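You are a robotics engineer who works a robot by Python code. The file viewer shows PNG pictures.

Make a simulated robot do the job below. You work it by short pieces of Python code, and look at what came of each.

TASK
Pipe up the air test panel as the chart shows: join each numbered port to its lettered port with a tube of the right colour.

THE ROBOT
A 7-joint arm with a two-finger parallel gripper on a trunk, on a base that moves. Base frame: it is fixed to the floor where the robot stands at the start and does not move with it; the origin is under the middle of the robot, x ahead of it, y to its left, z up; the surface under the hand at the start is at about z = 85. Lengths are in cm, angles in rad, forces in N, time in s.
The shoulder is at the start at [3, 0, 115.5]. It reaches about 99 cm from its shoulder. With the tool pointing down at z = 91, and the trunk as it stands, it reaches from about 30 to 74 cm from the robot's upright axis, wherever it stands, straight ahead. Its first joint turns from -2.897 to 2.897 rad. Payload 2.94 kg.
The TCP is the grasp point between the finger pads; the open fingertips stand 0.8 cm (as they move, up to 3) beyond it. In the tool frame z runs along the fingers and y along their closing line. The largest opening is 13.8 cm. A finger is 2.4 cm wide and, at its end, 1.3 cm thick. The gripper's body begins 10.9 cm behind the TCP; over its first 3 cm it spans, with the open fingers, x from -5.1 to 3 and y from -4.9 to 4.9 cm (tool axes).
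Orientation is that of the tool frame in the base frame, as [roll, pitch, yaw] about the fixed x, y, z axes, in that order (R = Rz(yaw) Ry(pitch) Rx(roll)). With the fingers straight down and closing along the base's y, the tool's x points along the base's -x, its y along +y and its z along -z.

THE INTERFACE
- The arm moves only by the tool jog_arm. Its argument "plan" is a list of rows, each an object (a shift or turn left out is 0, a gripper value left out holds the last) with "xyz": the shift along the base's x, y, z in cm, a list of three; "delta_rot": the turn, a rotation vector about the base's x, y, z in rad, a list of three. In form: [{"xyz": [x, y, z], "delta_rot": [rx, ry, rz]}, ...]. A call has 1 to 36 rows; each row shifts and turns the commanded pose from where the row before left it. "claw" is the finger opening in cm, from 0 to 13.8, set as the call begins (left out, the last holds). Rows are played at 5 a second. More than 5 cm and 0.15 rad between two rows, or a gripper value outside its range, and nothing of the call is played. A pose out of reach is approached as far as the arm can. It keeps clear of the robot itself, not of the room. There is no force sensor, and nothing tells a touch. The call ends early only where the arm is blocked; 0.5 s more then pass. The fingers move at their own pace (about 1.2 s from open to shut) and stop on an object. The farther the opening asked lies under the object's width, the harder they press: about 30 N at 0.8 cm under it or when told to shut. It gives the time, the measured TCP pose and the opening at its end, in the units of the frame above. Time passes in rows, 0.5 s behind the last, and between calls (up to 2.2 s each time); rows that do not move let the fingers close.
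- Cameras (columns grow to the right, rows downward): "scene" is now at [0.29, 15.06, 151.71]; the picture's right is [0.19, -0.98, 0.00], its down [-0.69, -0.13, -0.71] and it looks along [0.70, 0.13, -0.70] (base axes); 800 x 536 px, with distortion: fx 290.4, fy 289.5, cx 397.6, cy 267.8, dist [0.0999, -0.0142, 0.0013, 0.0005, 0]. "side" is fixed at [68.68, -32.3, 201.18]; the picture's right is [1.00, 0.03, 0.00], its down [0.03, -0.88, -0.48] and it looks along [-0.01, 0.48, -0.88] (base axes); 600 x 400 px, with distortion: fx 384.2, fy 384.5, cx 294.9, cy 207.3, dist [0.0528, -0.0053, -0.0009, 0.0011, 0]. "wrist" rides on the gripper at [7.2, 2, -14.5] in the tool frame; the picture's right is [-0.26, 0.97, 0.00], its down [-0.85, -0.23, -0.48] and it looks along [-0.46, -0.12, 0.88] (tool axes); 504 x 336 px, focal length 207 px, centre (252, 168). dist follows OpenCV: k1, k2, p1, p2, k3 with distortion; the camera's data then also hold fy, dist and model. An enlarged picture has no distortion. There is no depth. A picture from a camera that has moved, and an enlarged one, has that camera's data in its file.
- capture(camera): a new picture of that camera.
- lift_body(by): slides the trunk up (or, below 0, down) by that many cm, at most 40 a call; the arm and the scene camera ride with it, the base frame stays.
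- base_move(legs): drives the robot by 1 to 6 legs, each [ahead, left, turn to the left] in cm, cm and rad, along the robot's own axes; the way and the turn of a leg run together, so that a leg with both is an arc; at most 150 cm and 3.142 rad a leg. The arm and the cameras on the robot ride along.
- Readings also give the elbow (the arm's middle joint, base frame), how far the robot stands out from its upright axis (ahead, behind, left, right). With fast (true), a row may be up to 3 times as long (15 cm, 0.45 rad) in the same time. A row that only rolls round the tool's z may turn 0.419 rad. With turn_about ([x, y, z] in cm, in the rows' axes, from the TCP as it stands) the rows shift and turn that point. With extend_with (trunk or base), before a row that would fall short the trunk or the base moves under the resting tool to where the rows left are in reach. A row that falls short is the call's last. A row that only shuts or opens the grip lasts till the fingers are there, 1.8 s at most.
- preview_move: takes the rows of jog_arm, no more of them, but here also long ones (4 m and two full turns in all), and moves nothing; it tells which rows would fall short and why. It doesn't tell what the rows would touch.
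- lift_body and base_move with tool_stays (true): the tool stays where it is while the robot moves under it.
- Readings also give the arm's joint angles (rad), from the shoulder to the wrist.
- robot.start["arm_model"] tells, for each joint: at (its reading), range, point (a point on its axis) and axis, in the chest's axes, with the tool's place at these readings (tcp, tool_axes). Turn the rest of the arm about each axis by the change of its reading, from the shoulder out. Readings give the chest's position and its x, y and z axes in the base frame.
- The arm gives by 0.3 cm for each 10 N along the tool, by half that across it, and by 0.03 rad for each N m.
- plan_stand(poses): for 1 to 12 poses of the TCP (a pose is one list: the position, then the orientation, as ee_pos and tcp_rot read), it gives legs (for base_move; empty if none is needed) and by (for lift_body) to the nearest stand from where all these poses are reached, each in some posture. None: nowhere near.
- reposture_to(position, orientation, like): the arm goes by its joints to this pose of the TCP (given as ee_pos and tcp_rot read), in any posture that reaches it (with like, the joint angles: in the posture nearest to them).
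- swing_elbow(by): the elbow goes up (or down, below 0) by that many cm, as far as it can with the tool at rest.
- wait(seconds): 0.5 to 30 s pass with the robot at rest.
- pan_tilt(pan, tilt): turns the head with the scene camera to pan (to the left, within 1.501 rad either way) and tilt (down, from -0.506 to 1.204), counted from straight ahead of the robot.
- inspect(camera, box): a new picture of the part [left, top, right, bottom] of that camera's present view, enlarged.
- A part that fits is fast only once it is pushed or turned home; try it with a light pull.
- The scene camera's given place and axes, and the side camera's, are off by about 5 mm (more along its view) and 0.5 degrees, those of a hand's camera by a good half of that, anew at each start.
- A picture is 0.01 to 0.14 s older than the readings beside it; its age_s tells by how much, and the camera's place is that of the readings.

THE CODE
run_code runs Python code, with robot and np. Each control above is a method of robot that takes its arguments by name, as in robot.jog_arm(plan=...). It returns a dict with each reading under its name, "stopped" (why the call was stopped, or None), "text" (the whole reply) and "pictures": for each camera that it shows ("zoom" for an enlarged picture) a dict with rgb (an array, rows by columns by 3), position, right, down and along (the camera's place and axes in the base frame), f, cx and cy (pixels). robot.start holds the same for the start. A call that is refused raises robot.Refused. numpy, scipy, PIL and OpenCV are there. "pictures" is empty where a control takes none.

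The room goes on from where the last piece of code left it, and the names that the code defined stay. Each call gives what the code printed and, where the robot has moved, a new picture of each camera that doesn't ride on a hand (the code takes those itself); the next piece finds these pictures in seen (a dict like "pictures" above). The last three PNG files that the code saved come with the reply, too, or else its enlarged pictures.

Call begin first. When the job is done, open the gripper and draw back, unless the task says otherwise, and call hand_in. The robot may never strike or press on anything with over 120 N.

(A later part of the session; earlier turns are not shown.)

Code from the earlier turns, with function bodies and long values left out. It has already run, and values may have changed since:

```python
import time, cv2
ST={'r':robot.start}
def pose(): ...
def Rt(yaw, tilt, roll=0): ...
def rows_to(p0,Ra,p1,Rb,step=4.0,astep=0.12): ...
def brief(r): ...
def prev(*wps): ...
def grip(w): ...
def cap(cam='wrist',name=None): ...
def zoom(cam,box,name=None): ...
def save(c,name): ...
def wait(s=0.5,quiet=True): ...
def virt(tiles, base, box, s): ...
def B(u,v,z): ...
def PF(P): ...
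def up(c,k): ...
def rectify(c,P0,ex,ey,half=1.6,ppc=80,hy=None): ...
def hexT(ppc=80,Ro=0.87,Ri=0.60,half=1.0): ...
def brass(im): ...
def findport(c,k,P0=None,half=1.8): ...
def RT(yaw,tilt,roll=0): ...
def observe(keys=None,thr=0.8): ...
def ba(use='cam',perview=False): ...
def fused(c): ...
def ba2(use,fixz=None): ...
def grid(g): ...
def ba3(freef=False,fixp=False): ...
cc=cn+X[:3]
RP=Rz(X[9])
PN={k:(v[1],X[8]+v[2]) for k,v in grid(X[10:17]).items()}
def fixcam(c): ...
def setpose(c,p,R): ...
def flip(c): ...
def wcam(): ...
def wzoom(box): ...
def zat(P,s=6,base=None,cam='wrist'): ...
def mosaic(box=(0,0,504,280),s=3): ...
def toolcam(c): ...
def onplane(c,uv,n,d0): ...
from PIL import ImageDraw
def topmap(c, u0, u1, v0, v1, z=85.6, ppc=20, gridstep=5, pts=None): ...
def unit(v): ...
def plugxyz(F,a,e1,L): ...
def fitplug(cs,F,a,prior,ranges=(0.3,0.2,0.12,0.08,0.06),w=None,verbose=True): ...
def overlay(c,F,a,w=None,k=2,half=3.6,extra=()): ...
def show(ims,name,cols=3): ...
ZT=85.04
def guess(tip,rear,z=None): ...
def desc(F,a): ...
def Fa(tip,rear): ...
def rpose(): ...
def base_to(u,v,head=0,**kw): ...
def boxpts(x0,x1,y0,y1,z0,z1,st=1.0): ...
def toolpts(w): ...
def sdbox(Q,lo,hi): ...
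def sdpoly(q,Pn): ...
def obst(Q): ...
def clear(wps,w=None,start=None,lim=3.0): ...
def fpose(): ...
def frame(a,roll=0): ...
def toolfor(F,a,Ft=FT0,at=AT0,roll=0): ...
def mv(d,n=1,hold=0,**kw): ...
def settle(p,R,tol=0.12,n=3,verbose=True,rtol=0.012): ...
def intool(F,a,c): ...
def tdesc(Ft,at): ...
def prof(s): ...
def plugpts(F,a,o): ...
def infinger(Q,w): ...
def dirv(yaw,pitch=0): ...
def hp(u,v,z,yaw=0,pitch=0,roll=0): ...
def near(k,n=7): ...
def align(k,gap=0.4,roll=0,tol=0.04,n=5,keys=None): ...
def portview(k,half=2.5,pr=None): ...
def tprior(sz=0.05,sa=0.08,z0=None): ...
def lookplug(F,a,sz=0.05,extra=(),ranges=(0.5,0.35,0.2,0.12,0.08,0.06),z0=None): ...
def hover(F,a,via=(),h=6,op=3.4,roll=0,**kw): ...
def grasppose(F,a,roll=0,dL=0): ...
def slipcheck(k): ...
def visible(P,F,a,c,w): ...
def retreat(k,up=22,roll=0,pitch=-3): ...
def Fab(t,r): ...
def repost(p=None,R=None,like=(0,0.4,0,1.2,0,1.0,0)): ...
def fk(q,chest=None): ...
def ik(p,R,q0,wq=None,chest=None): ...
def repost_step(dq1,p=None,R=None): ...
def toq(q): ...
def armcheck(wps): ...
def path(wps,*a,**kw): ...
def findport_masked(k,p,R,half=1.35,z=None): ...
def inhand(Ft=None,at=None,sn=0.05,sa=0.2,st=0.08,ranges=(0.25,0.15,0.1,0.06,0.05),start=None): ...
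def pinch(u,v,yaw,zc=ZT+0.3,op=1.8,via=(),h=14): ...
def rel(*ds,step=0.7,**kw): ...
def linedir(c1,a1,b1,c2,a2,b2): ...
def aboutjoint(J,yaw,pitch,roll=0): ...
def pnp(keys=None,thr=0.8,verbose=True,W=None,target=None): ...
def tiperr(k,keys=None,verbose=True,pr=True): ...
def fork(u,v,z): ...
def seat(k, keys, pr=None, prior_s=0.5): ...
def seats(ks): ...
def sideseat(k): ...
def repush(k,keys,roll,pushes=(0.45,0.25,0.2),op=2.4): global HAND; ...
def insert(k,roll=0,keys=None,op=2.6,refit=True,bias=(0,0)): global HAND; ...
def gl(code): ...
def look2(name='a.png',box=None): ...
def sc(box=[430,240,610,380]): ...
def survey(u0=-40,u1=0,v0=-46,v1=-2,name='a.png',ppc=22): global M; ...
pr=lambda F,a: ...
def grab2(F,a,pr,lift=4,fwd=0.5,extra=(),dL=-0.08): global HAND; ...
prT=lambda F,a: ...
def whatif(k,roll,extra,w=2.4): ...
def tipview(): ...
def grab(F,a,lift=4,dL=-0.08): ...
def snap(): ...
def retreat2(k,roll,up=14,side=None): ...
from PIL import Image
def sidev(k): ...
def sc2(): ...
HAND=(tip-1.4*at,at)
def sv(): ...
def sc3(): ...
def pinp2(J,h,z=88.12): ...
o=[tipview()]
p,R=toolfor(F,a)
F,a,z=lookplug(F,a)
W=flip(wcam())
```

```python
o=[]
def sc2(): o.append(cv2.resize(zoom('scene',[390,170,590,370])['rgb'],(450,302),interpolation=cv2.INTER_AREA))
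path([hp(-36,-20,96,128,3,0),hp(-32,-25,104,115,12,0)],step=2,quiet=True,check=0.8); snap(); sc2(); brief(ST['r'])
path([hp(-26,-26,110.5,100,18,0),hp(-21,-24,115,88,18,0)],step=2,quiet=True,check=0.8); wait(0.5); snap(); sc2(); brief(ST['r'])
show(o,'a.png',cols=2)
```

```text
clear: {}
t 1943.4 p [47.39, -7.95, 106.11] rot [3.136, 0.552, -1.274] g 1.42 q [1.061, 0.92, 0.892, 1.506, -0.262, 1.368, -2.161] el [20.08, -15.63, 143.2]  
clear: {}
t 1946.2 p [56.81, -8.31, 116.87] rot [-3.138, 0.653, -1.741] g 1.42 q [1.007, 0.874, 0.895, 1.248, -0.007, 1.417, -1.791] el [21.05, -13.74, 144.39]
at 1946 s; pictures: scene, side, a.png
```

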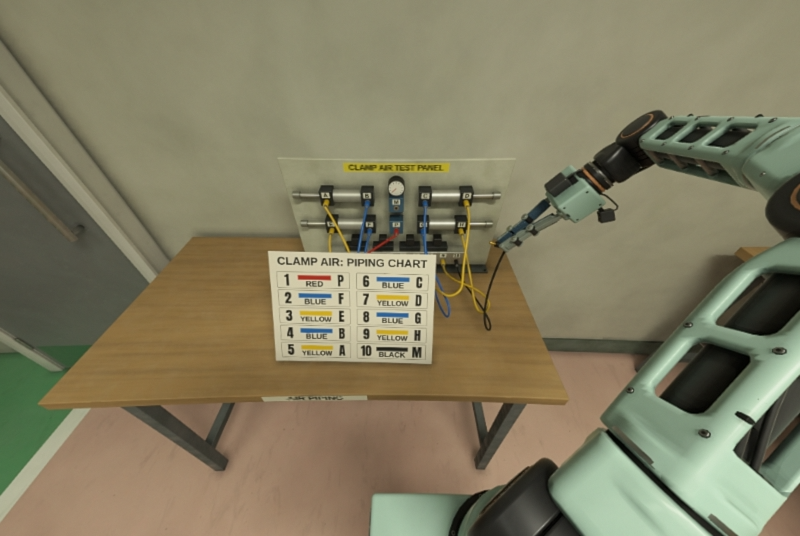

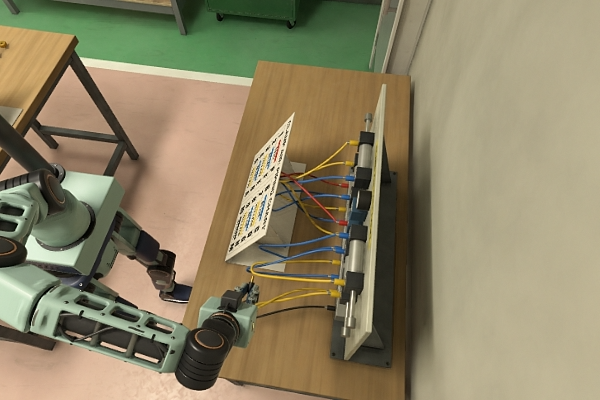

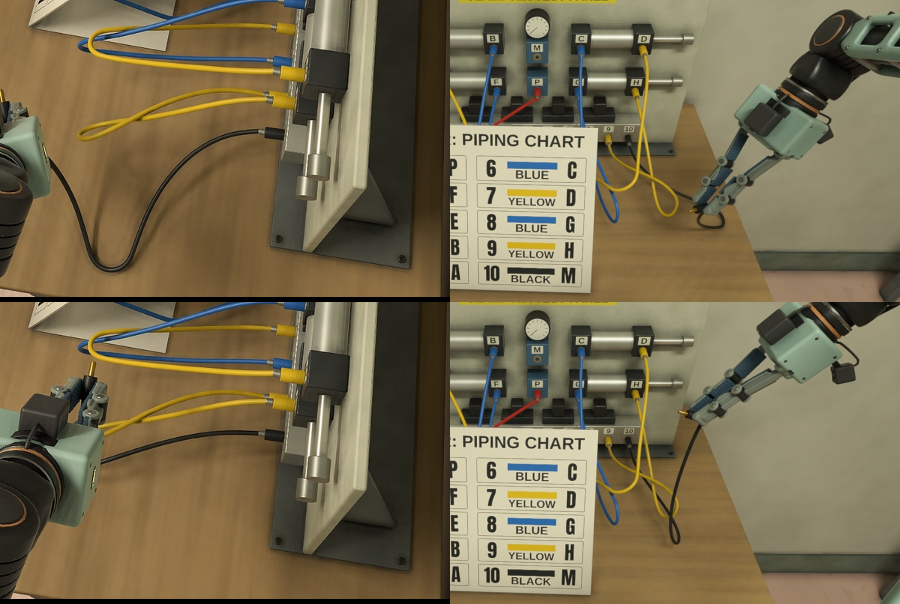

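```python
cz=zoom('scene',[440,230,560,340]); save(cz,'a.png'); W=flip(wcam()); Image.fromarray(W['rgb']).resize((1008,672)).save('b.png')
cs=zoom('side',[230,260,350,340]); save(cs,'c.png')
```

```text
at 1946 s; pictures: a.png, b.png, c.png
```

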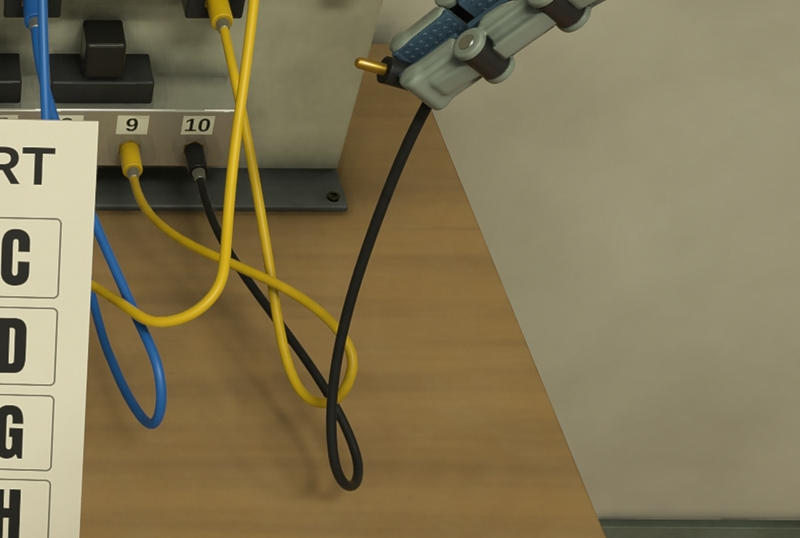

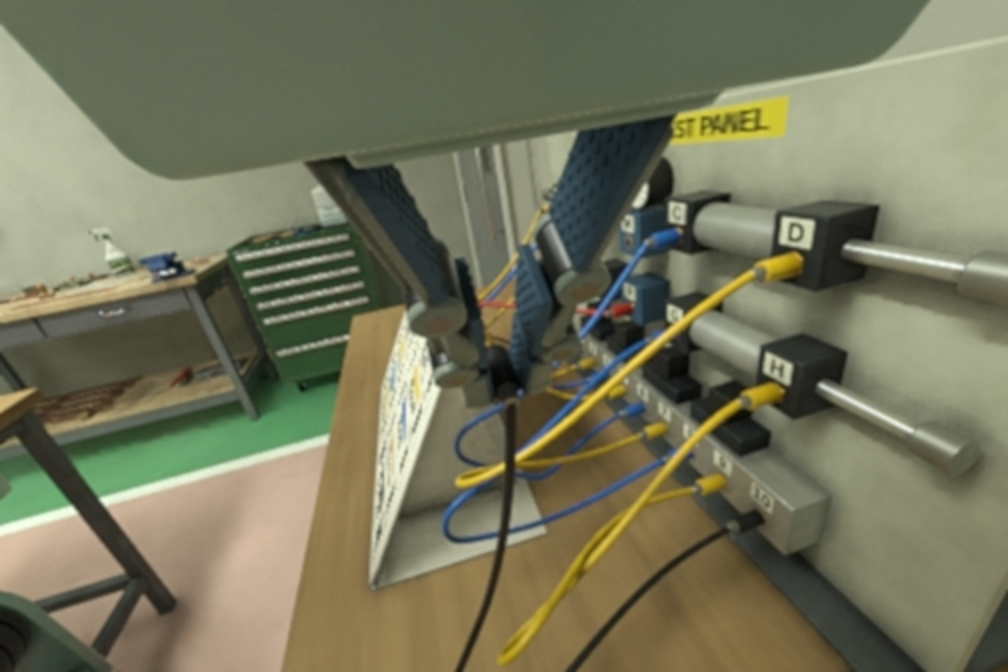

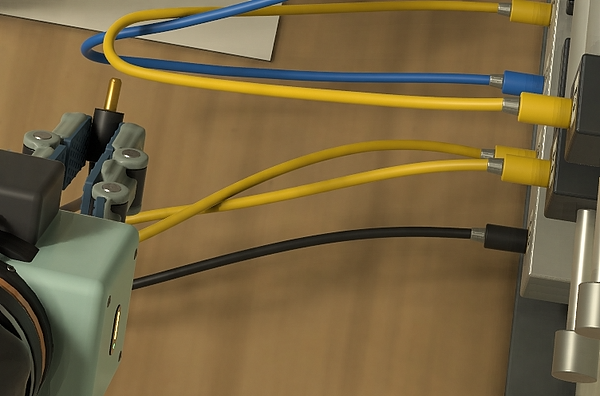

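```python
o=[]
path([hp(-19,-30,115.5,70,12,0),hp(-12,-31,116,40,8,0)],step=2,quiet=True,check=0.8); snap(); sc2(); brief(ST['r'])
path([hp(-7,-27,118,20,5,0),hp(-6,-20,118.5,20,3,0)],step=2,quiet=True,check=0.8); wait(0.5); snap(); sc2(); brief(ST['r'])
show(o,'a.png',cols=2); save(zoom('scene',[420,190,540,340]),'b.png')
```

```text
clear: {}
t 1948.5 p [63.5, -14.81, 118.4] rot [3.137, 0.482, -2.586] g 1.42 q [0.897, 0.677, 0.661, 1.321, 0.033, 1.018, -1.091] el [20.5, -8.63, 149.48]  
clear: {}
t 1951.2 p [70.23, -3.55, 120.9] rot [3.139, 0.398, -2.933] g 1.42 q [0.478, 0.59, 0.461, 1.29, -0.093, 0.951, -0.417] el [25.87, -0.36, 151.42]
at 1951 s; pictures: scene, side, a.png, b.png
```

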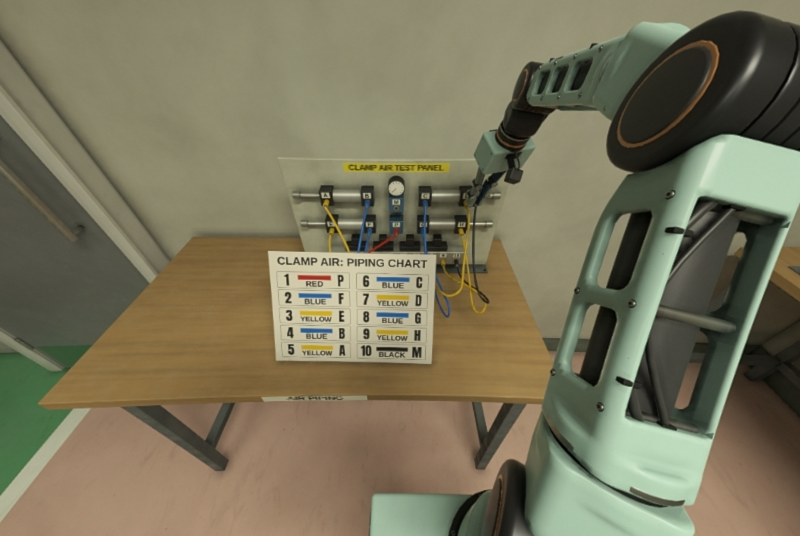

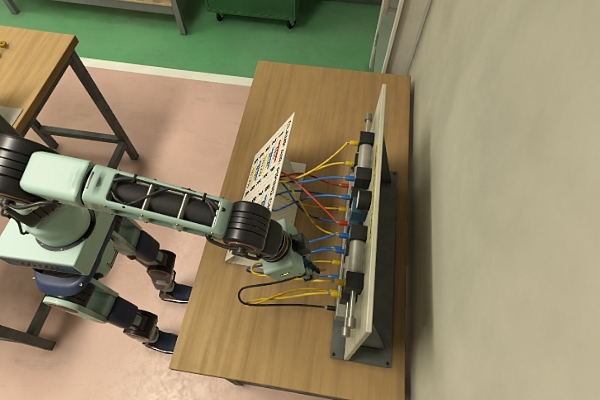

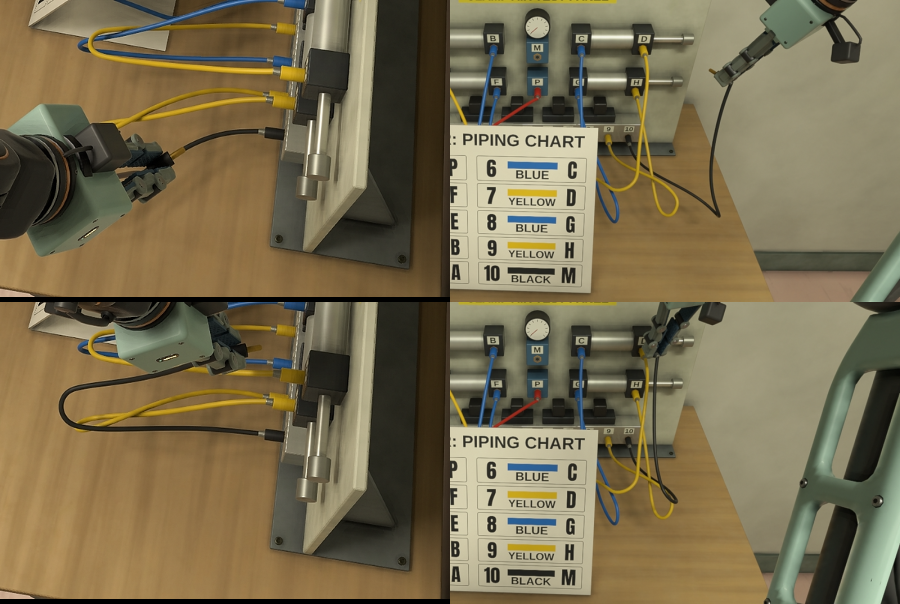

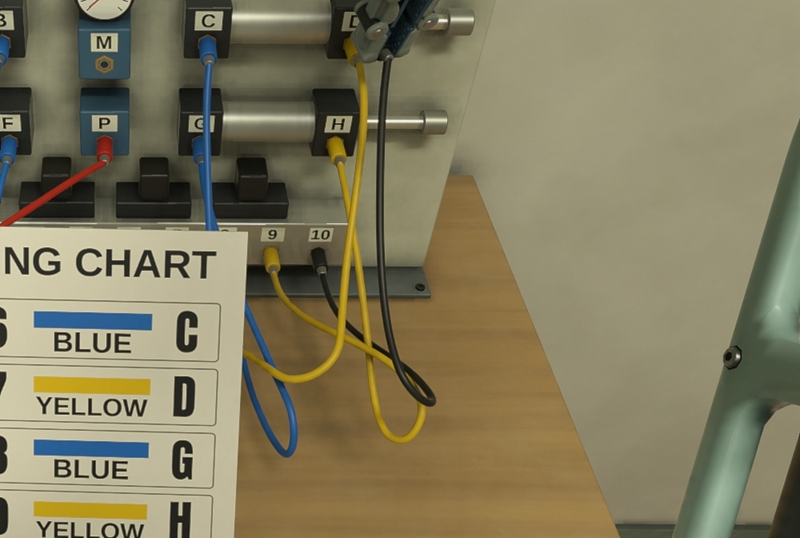

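```python
o=[]
whatif('M',0,[])
path([hp(-6,-12,118.5,25,0,0)],step=1.5,quiet=True,check=0.8); snap(); sc2()
path([hp(-5.5,-5,118,25,-2,0)],step=1.5,quiet=True,check=0.8); wait(0.5); snap(); sc2(); brief(ST['r'])
o.append(cv2.resize(flip(wcam())['rgb'],(450,300)))
show(o,'a.png',cols=2); save(zoom('scene',[380,180,520,330]),'b.png')
```

```text
M 0 [] clear: {'tip-panel': (0.24, 0), 'fing2-panel': (0.88, 0)}
clear: {}
clear: {}
t 1955.1 p [72.97, 10.95, 120.59] rot [-3.138, 0.311, -2.844] g 1.42 q [0.183, 0.665, 0.456, 1.147, -0.222, 1.082, -0.199] el [29.95, 5.29, 149.72]
at 1955 s; pictures: scene, side, a.png, b.png
```

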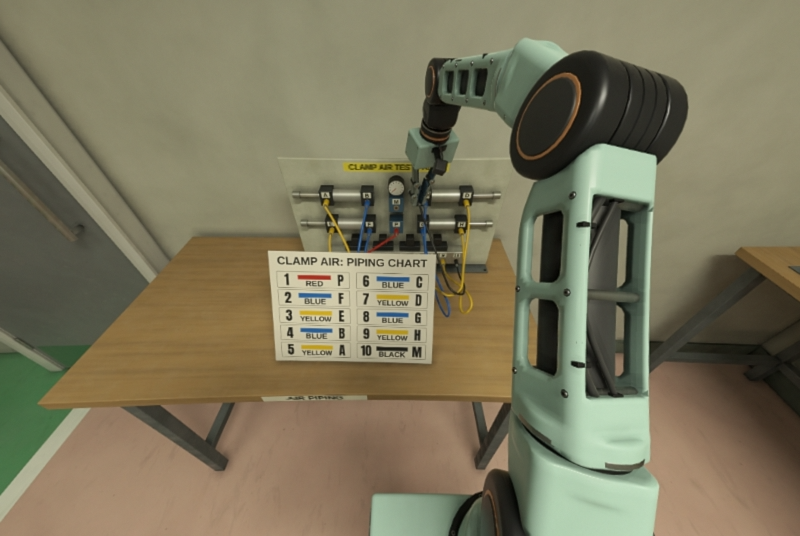

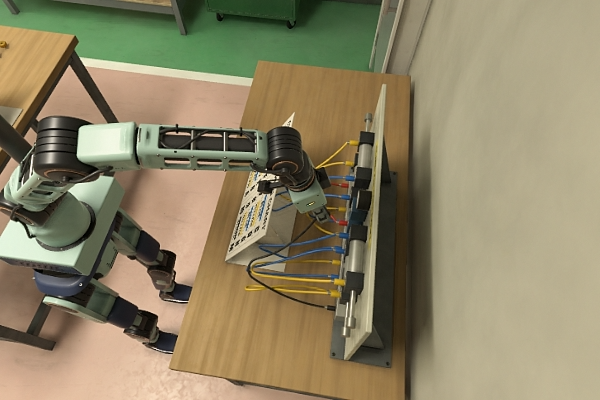

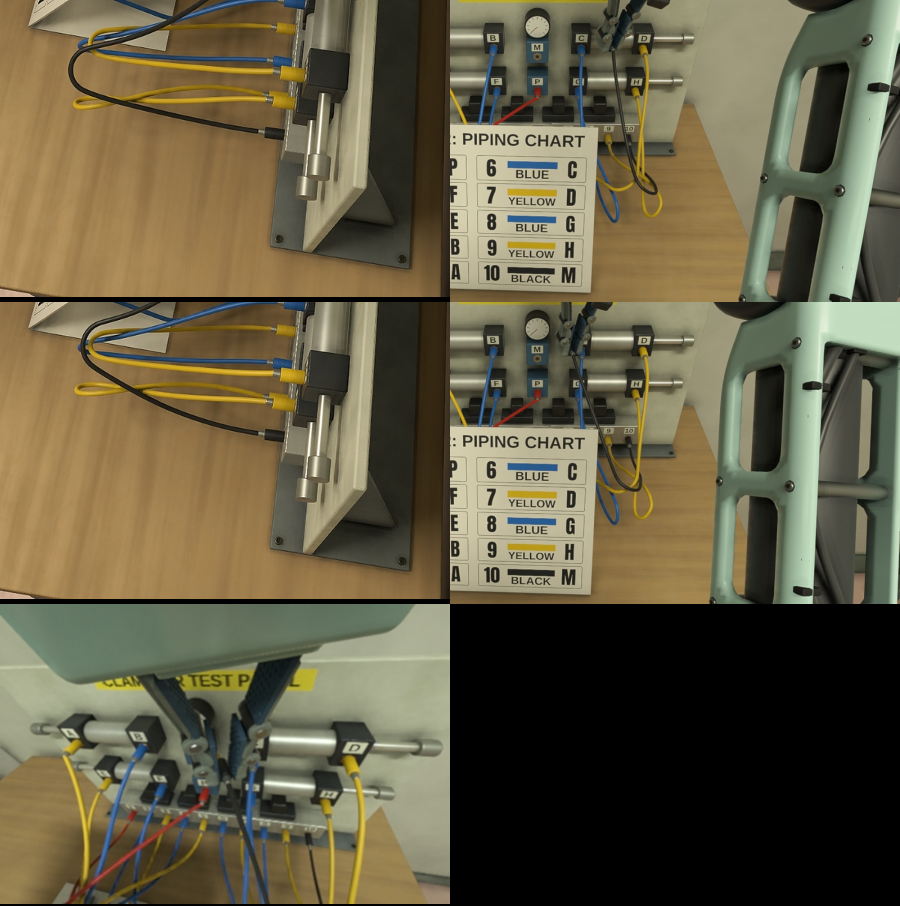

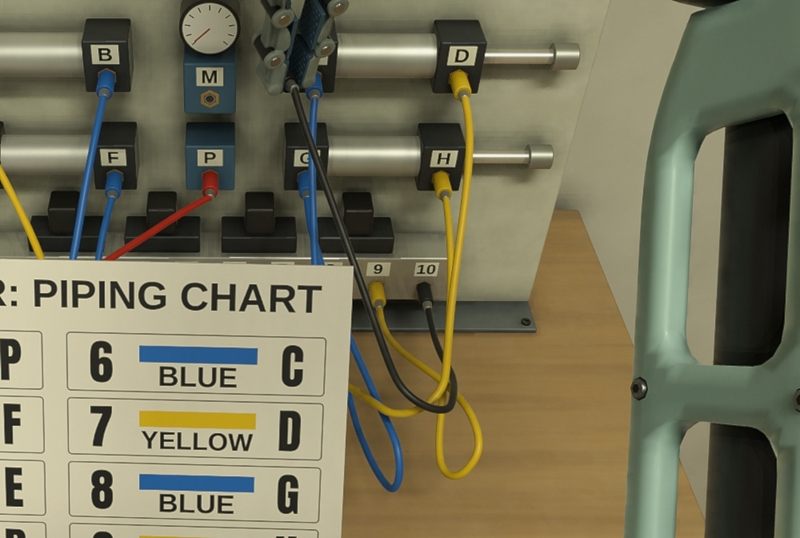

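```python
o=[]
path([hp(-5,-0.5,116.5,15,-2,0),hp(-3.5,0,113.2,3,0,0),hp(-2.3,0,112.1,0,0,0)],step=1.2,quiet=True,check=0.8); wait(0.5); snap(); sc2()
Ft,at,z=inhand(*ST['prior'],start=HAND); print(Ft,at); HAND=(Ft,at)
e,p,R=tiperr('M',['M'],True); print()
zs=zat(p+R@HAND[0],14,cam='side'); im=rectify(zs,B(-1.5,*PN['M']),RP[:,0],-RP[:,1],3.0,100,1.5)
o+= [overlay(z,Ft,at,half=2.5),im]
show(o,'a.png',cols=2)
```

```text
clear: {}
fit n 50 med err 0.013 out 2 sd [0.029 0.012 0.053 0.008 0.007]
Ft [-1.28  0.02  3.32] tilt 20.5 yaw 0.8 tip [-2.59  0.04  3.81]
[-1.282  0.02   3.318] [-0.937  0.013  0.35 ]
pnp ['M'] d(uvz) [-0.006  0.001 -0.007] rms 0.01
  tip [-0.91 -0.13 -0.06] y-0.1 p-0.7 n 1
at 1958 s; pictures: scene, side, a.png
```

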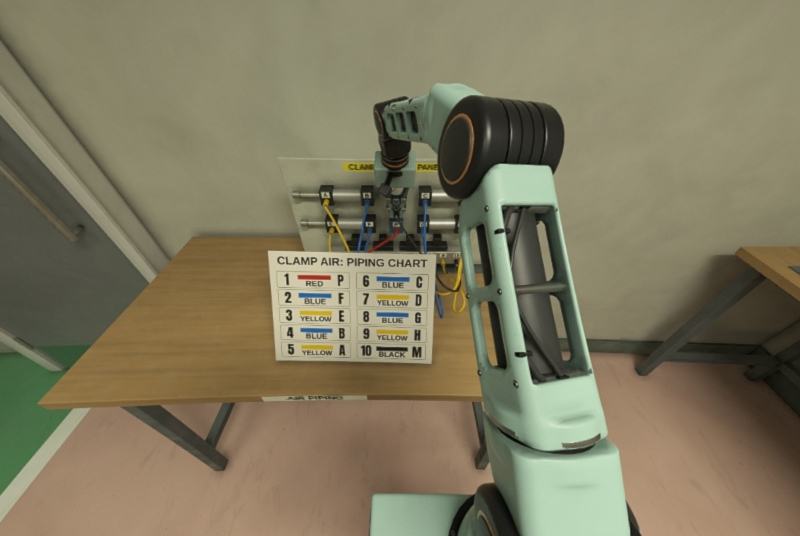

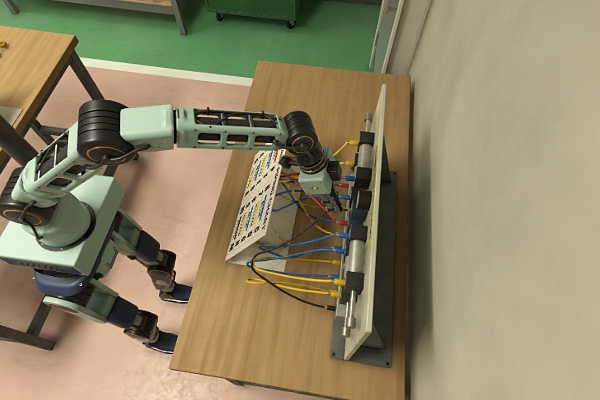

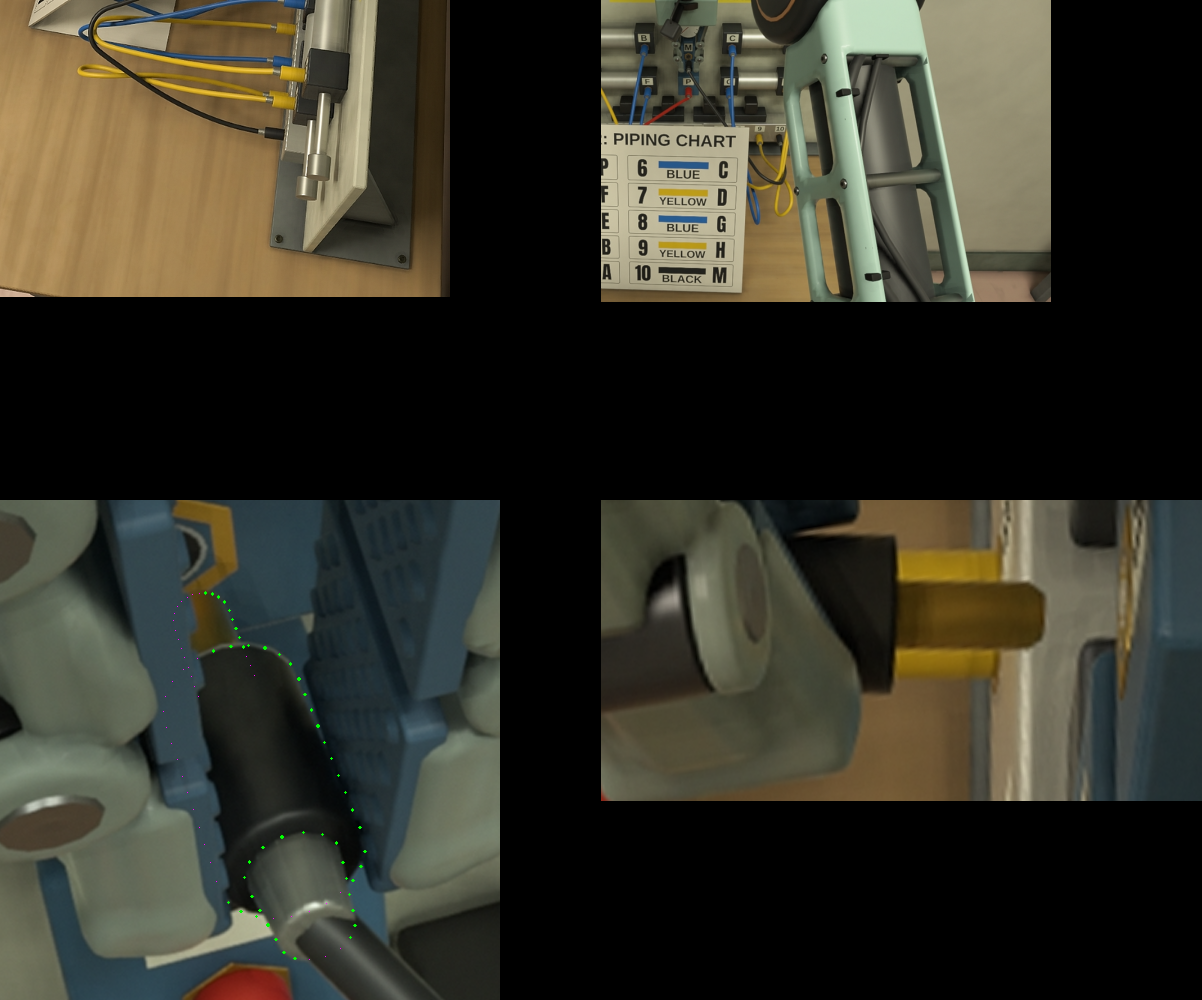

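```python
tip=Ft+1.4*at; ry=unit(tip-cc); tip=tip+0.04*ry; at=unit(np.array([-0.939,0.004,0.344])); HAND=(tip-1.4*at,at); print(HAND)
insert('M',0,keys=['M'],op=2.4,refit=False)
```

```text
(array([-1.297,  0.029,  3.361]), array([-0.939,  0.004,  0.344]))
  tip [-0.36  0.02 -0.01] y-0.1 p-0.4 n 1 tries 6 port seen at [ 0. -0. -0.] 0.97
  tip [-0.03  0.05  0.06] y-0.1 p-0.4 n 1   lag -0.04
  tip [ 0.29  0.07 -0.09] y-0.2 p-0.5 n 0   lag -0.05
  tip [ 0.83 -0.03 -0.02] y-0.3 p-0.8 n 0   lag 0.27 slip 0.08
  tip [1.08 0.12 0.07] y-0.3 p-1.2 n 0   lag 0.47 slip 0.09
  tip [ 1.39  0.08 -0.04] y-0.2 p-1.2 n 0   lag 0.51 slip 0.05
  tip [ 1.44  0.05 -0.14] y-0.1 p-1.5 n 0   lag 0.71 slip 0.06
  tip [ 1.48  0.03 -0.12] y-0.0 p-0.5 n 0   pull test: moved 0.04
seat M F [  0.23   0.02 112.  ] yaw 0.4 pitch 4.0
PLUGGED ['1', '10', '2', '3', '4', '5', '6', '7', '8', '9', 'A', 'B', 'C', 'D', 'E', 'F', 'G', 'H', 'M', 'P']
at 1969 s; pictures: scene, side, a.png
```

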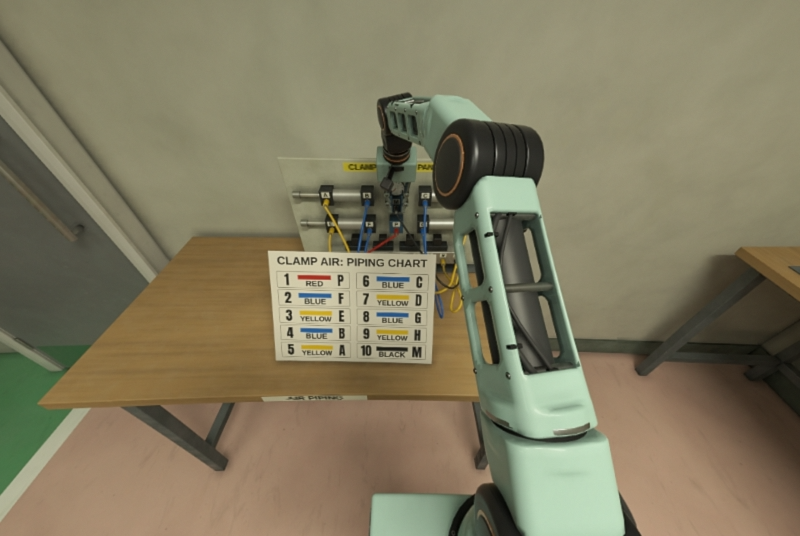

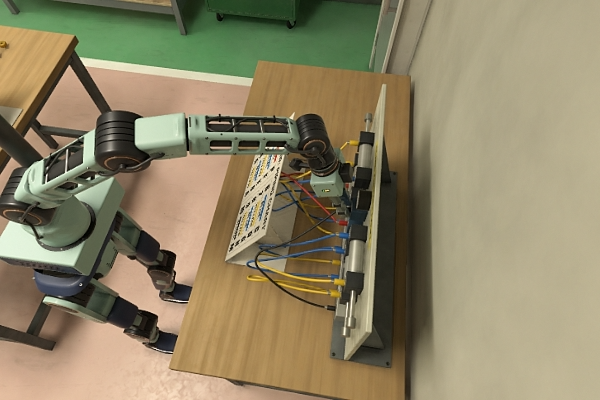

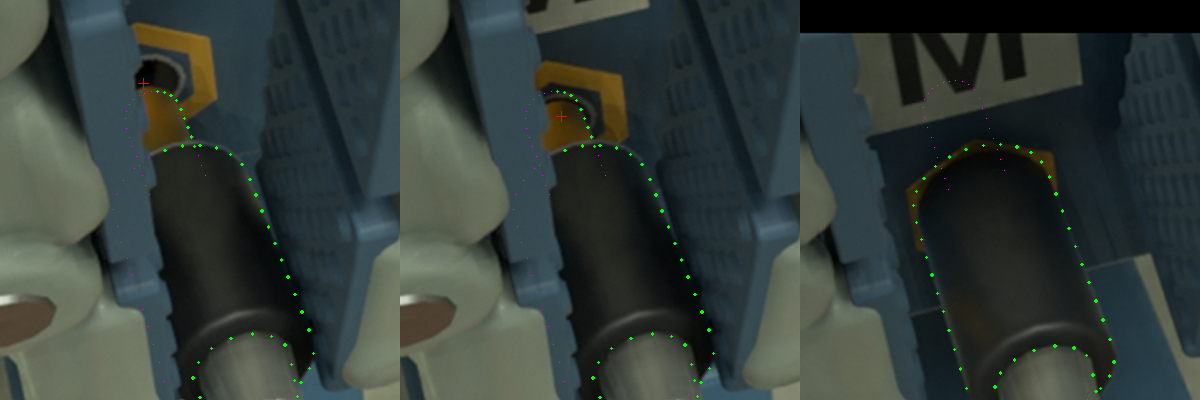

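```python
o=[sidev('M')]
retreat('M',up=10,roll=0)
path([(B(-14,-8,128),RT(0,10))],quiet=True,check=0.8); wait(1.0); brief(ST['r'])
o+=[sidev(k) for k in ['M','D','H']]
show(o,'a.png',cols=2)
```

```text
clear: {'tip-panel': (1.4, 0)}
clear: {}
t 1973.1 p [66.39, 9.7, 128.09] rot [-3.139, 0.179, 3.02] g 2.38 q [0.094, 0.524, 0.335, 1.108, -0.204, 1.361, 0.215] el [26.56, 7.81, 152.59]
at 1973 s; pictures: scene, side, a.png
```

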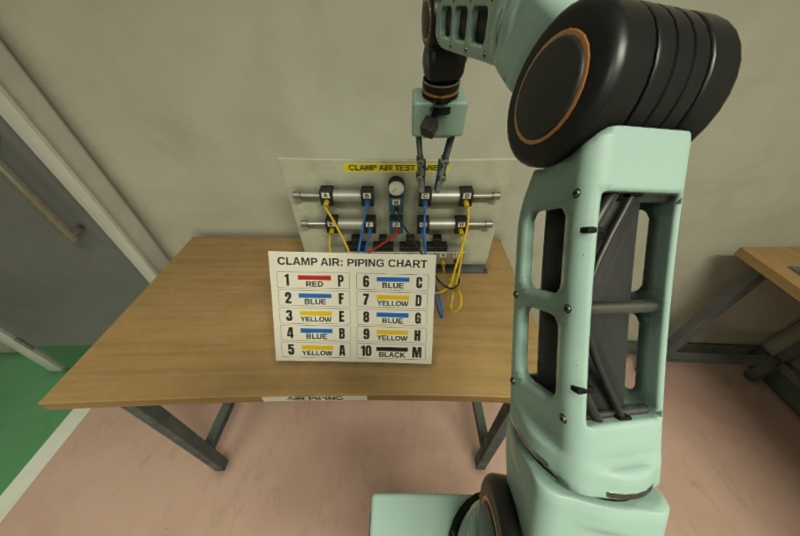

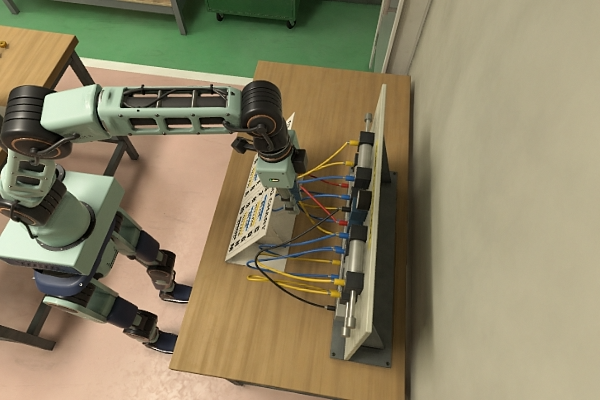

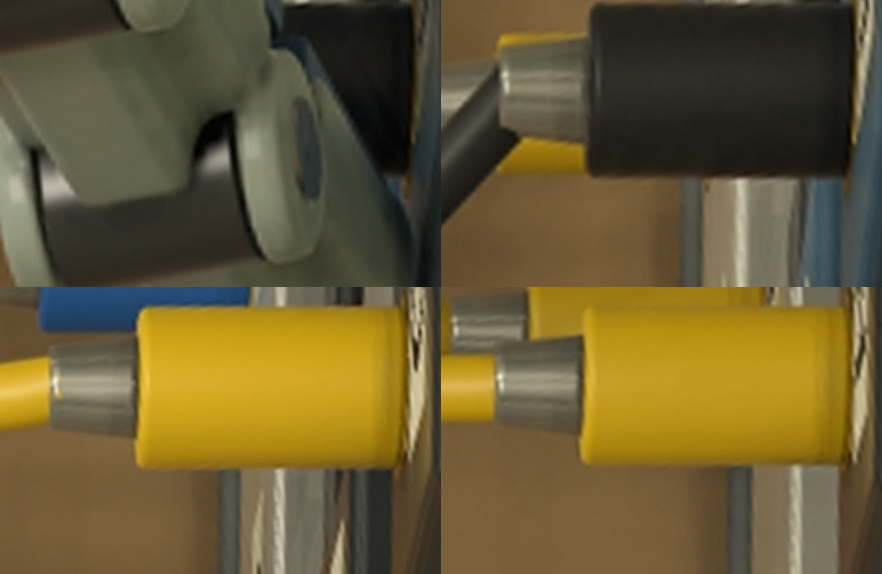

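```python
path([(B(-16,0,126),RT(0,10))],quiet=True,check=0.8); grip(13.8); wait(0.5)
M=mosaic((0,60,504,336),3); I=Image.fromarray(M['rgb']); print(I.size); I.save('b.png')
path([(B(-16,-15,128),RT(0,5)),(B(-20,-38,120),RT(0,0))],quiet=True,check=0.8); wait(1.0); brief(ST['r'])
o=[]
for k in PN:
    im=Image.fromarray(sideseat(k)); ImageDraw.Draw(im).text((4,4),k,fill=(255,255,255)); o.append(np.array(im))
show(o,'a.png',cols=5)
save(zoom('scene',[250,150,530,380]),'c.png')
```

```text
clear: {}
t 1975.3 p [65.46, 18.37, 125.99] rot [3.141, 0.178, 3.018] g 13.78 q [-0.047, 0.508, 0.34, 1.194, -0.23, 1.3, 0.382] el [26.39, 11.01, 152.91]  
(1512, 828)
clear: {}
t 1979.5 p [56.76, -19.66, 119.87] rot [-3.142, -0.003, 3.017] g 13.78 q [0.565, 0.649, 0.246, 1.112, -0.15, 1.398, -0.333] el [25.46, -3.44, 149.55]
at 1979 s; pictures: scene, side, b.png, a.png, c.png
```

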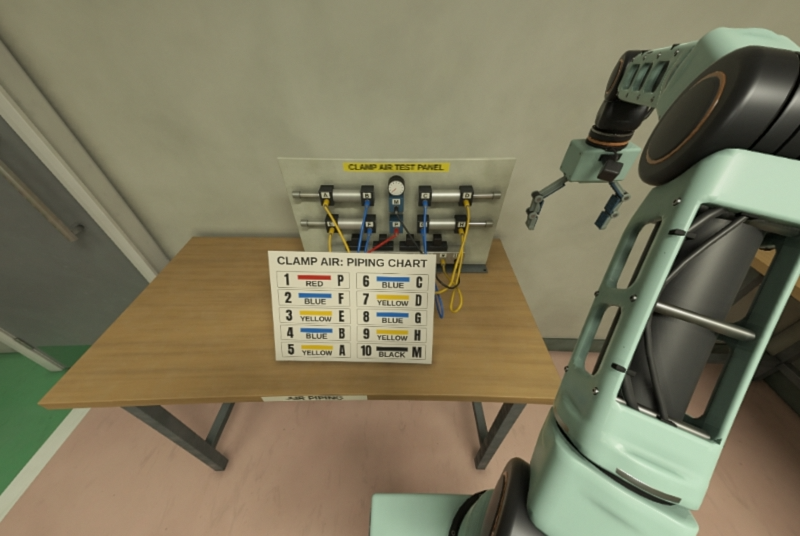

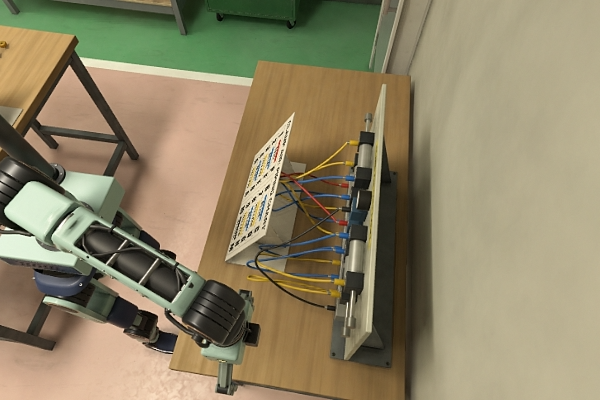

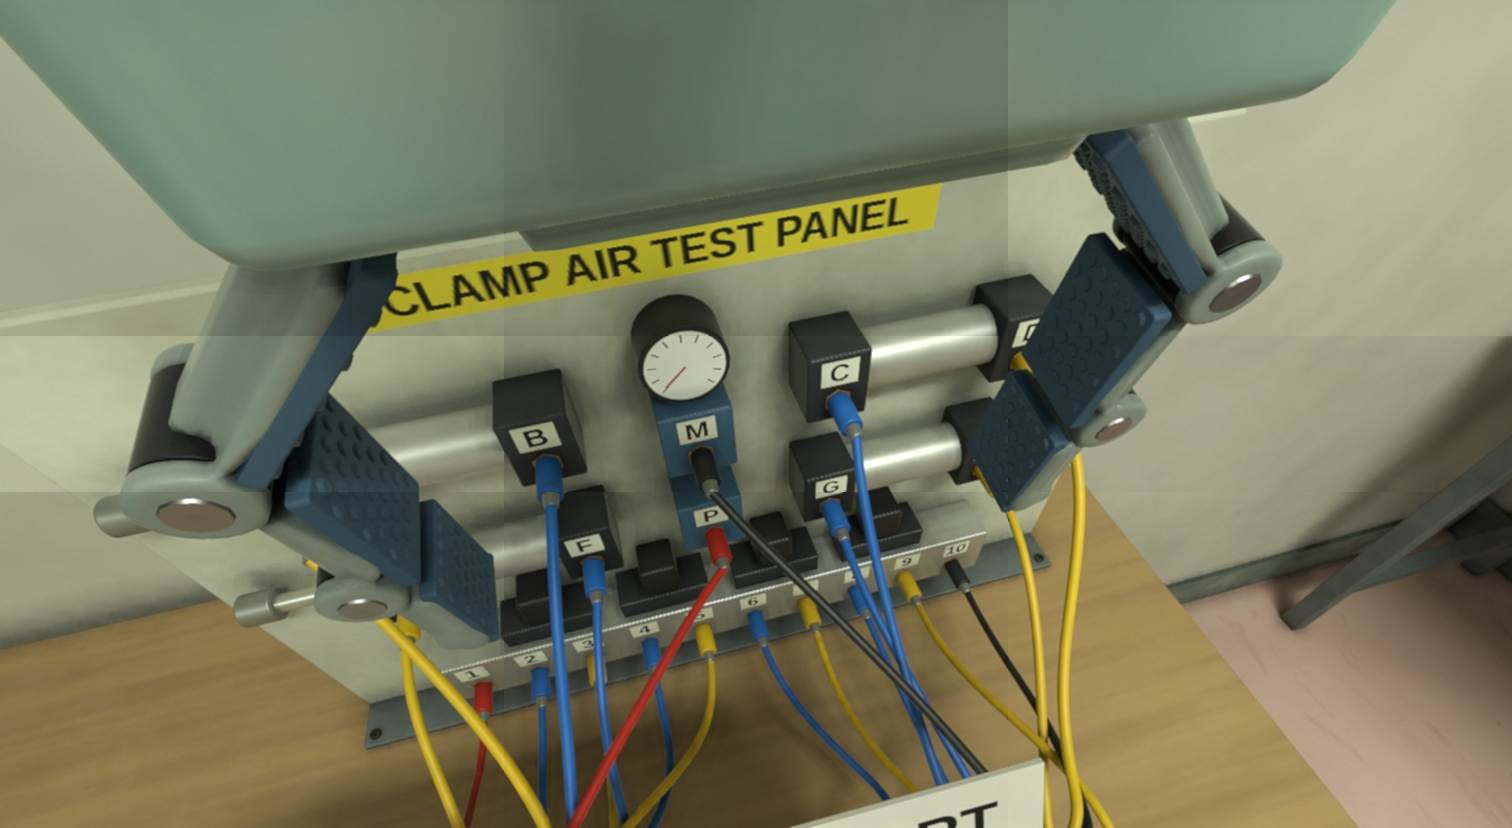

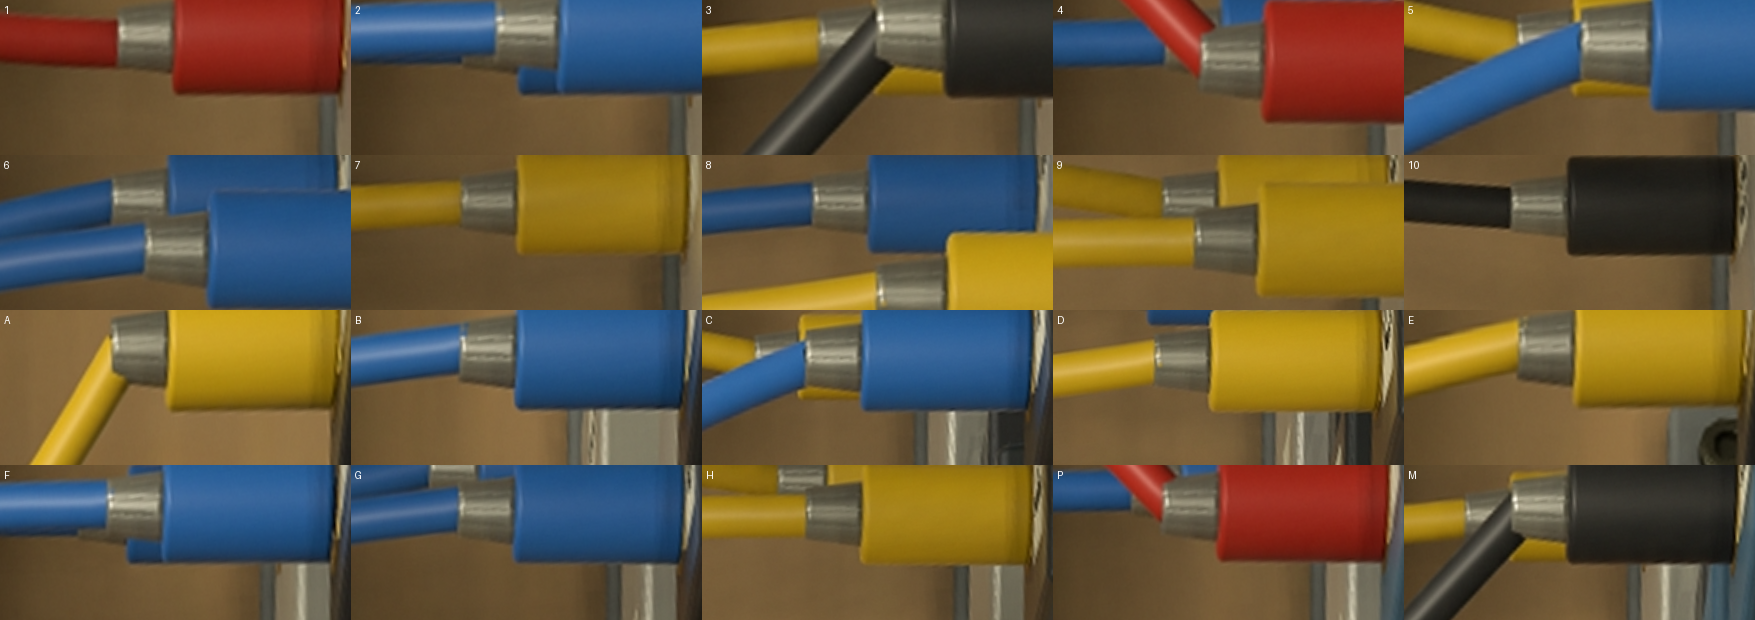

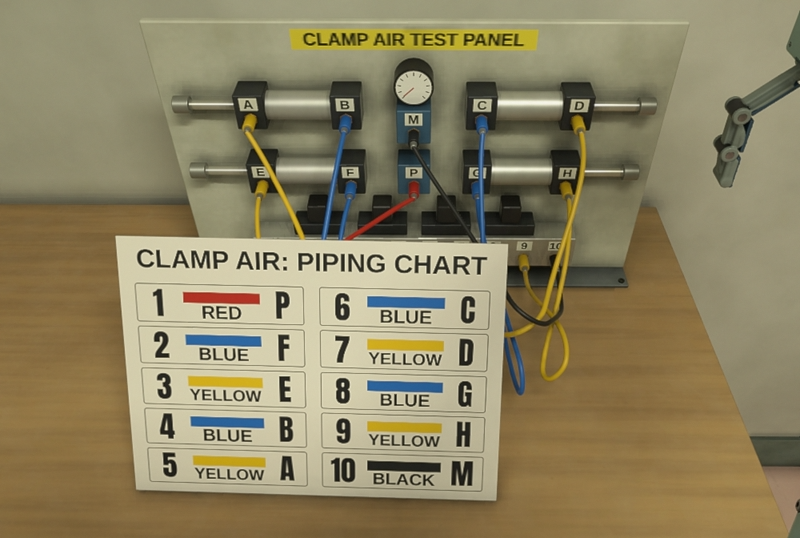

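```python
path([(B(-14,-25,126),RT(40,5)),(B(-10,0,124),RT(90,0))],quiet=True,check=0.8); wait(0.5); brief(ST['r'])
M=mosaic((40,90,400,336),4); I=Image.fromarray(M['rgb']); print(I.size); I.save('a.png')
save(zoom('side',[235,125,365,225]),'b.png')
```

```text
clear: {'fing2-panel': (1.57, 1), 'tip-panel': (1.81, 1)}
t 1983.3 p [71.03, 17.27, 123.99] rot [3.141, -0.002, -1.695] g 13.78 q [-0.126, 1.011, 0.478, 0.349, -0.415, 1.817, -1.278] el [38.0, 12.85, 139.31]  
(1440, 984)
at 1983 s; pictures: scene, side, a.png, b.png
```

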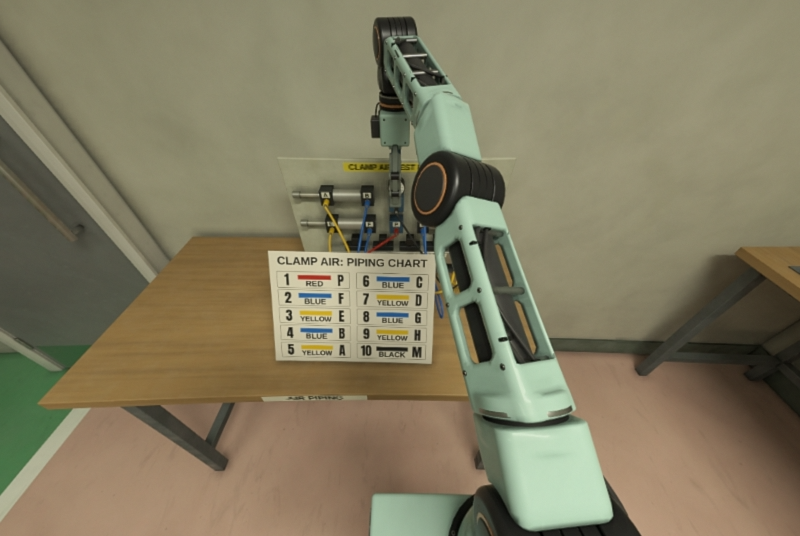

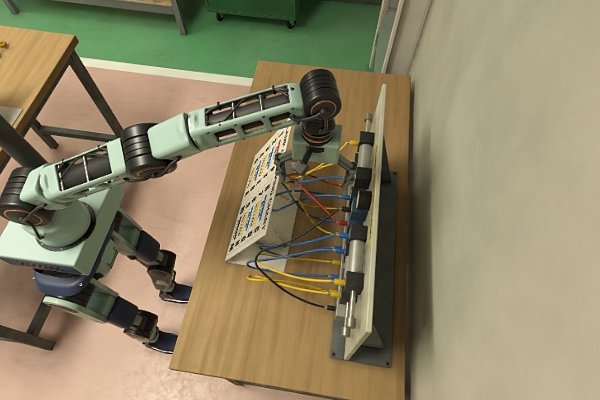

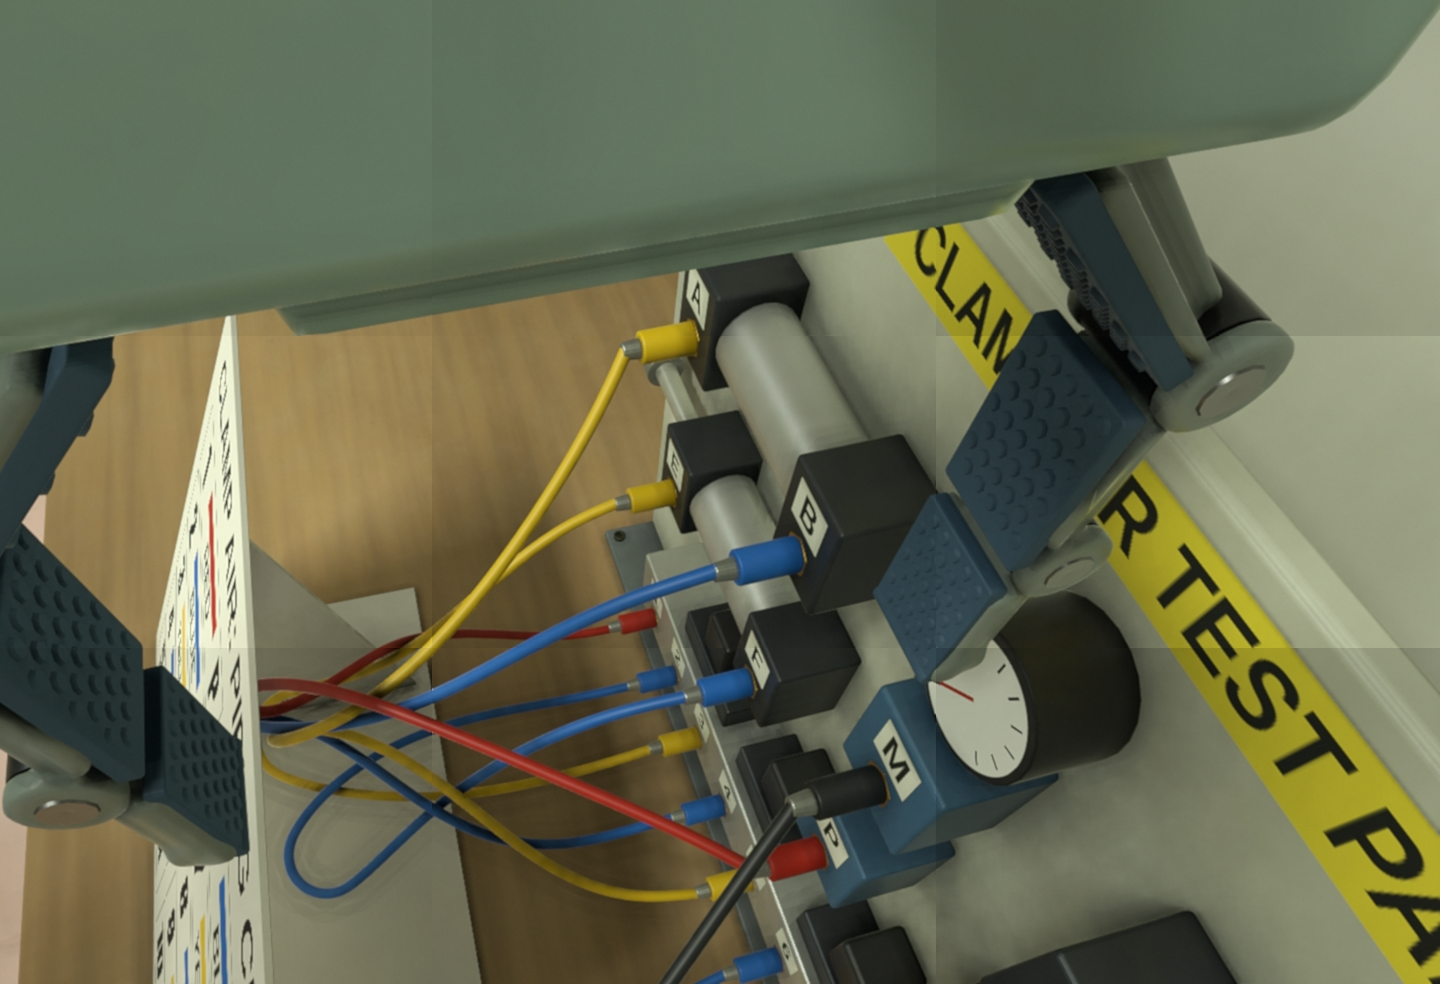

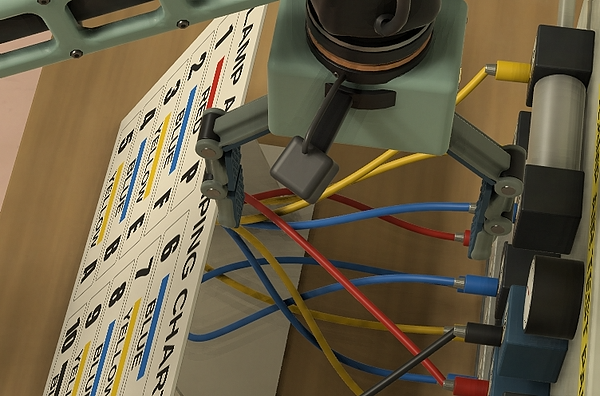

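```python
path([(B(-14,-8,126),RT(70,3)),(B(-16,-25,126),RT(40,5)),(B(-26,-40,116),RT(75,30))],quiet=True,check=0.8); wait(0.5)
M=mosaic((100,110,460,336),4); Image.fromarray(M['rgb']).save('a.png')
path([(B(-32,-42,116),RT(10,0))],quiet=True,check=0.8); wait(3.0); brief(ST['r'])
save(zoom('side',[215,100,405,330]),'b.png')
o=[]
for k in PN:
    im=Image.fromarray(sideseat(k)); ImageDraw.Draw(im).text((4,4),k,fill=(255,255,255)); o.append(np.array(im))
show(o,'c.png',cols=5)
```

```text
clear: {}
clear: {}
t 1992.8 p [44.26, -21.79, 115.78] rot [-3.141, -0.001, -3.09] g 13.78 q [0.782, 0.414, 0.246, 1.602, -0.108, 1.14, -0.677] el [17.62, -1.96, 154.63]
at 1993 s; pictures: scene, side, a.png, b.png, c.png
```

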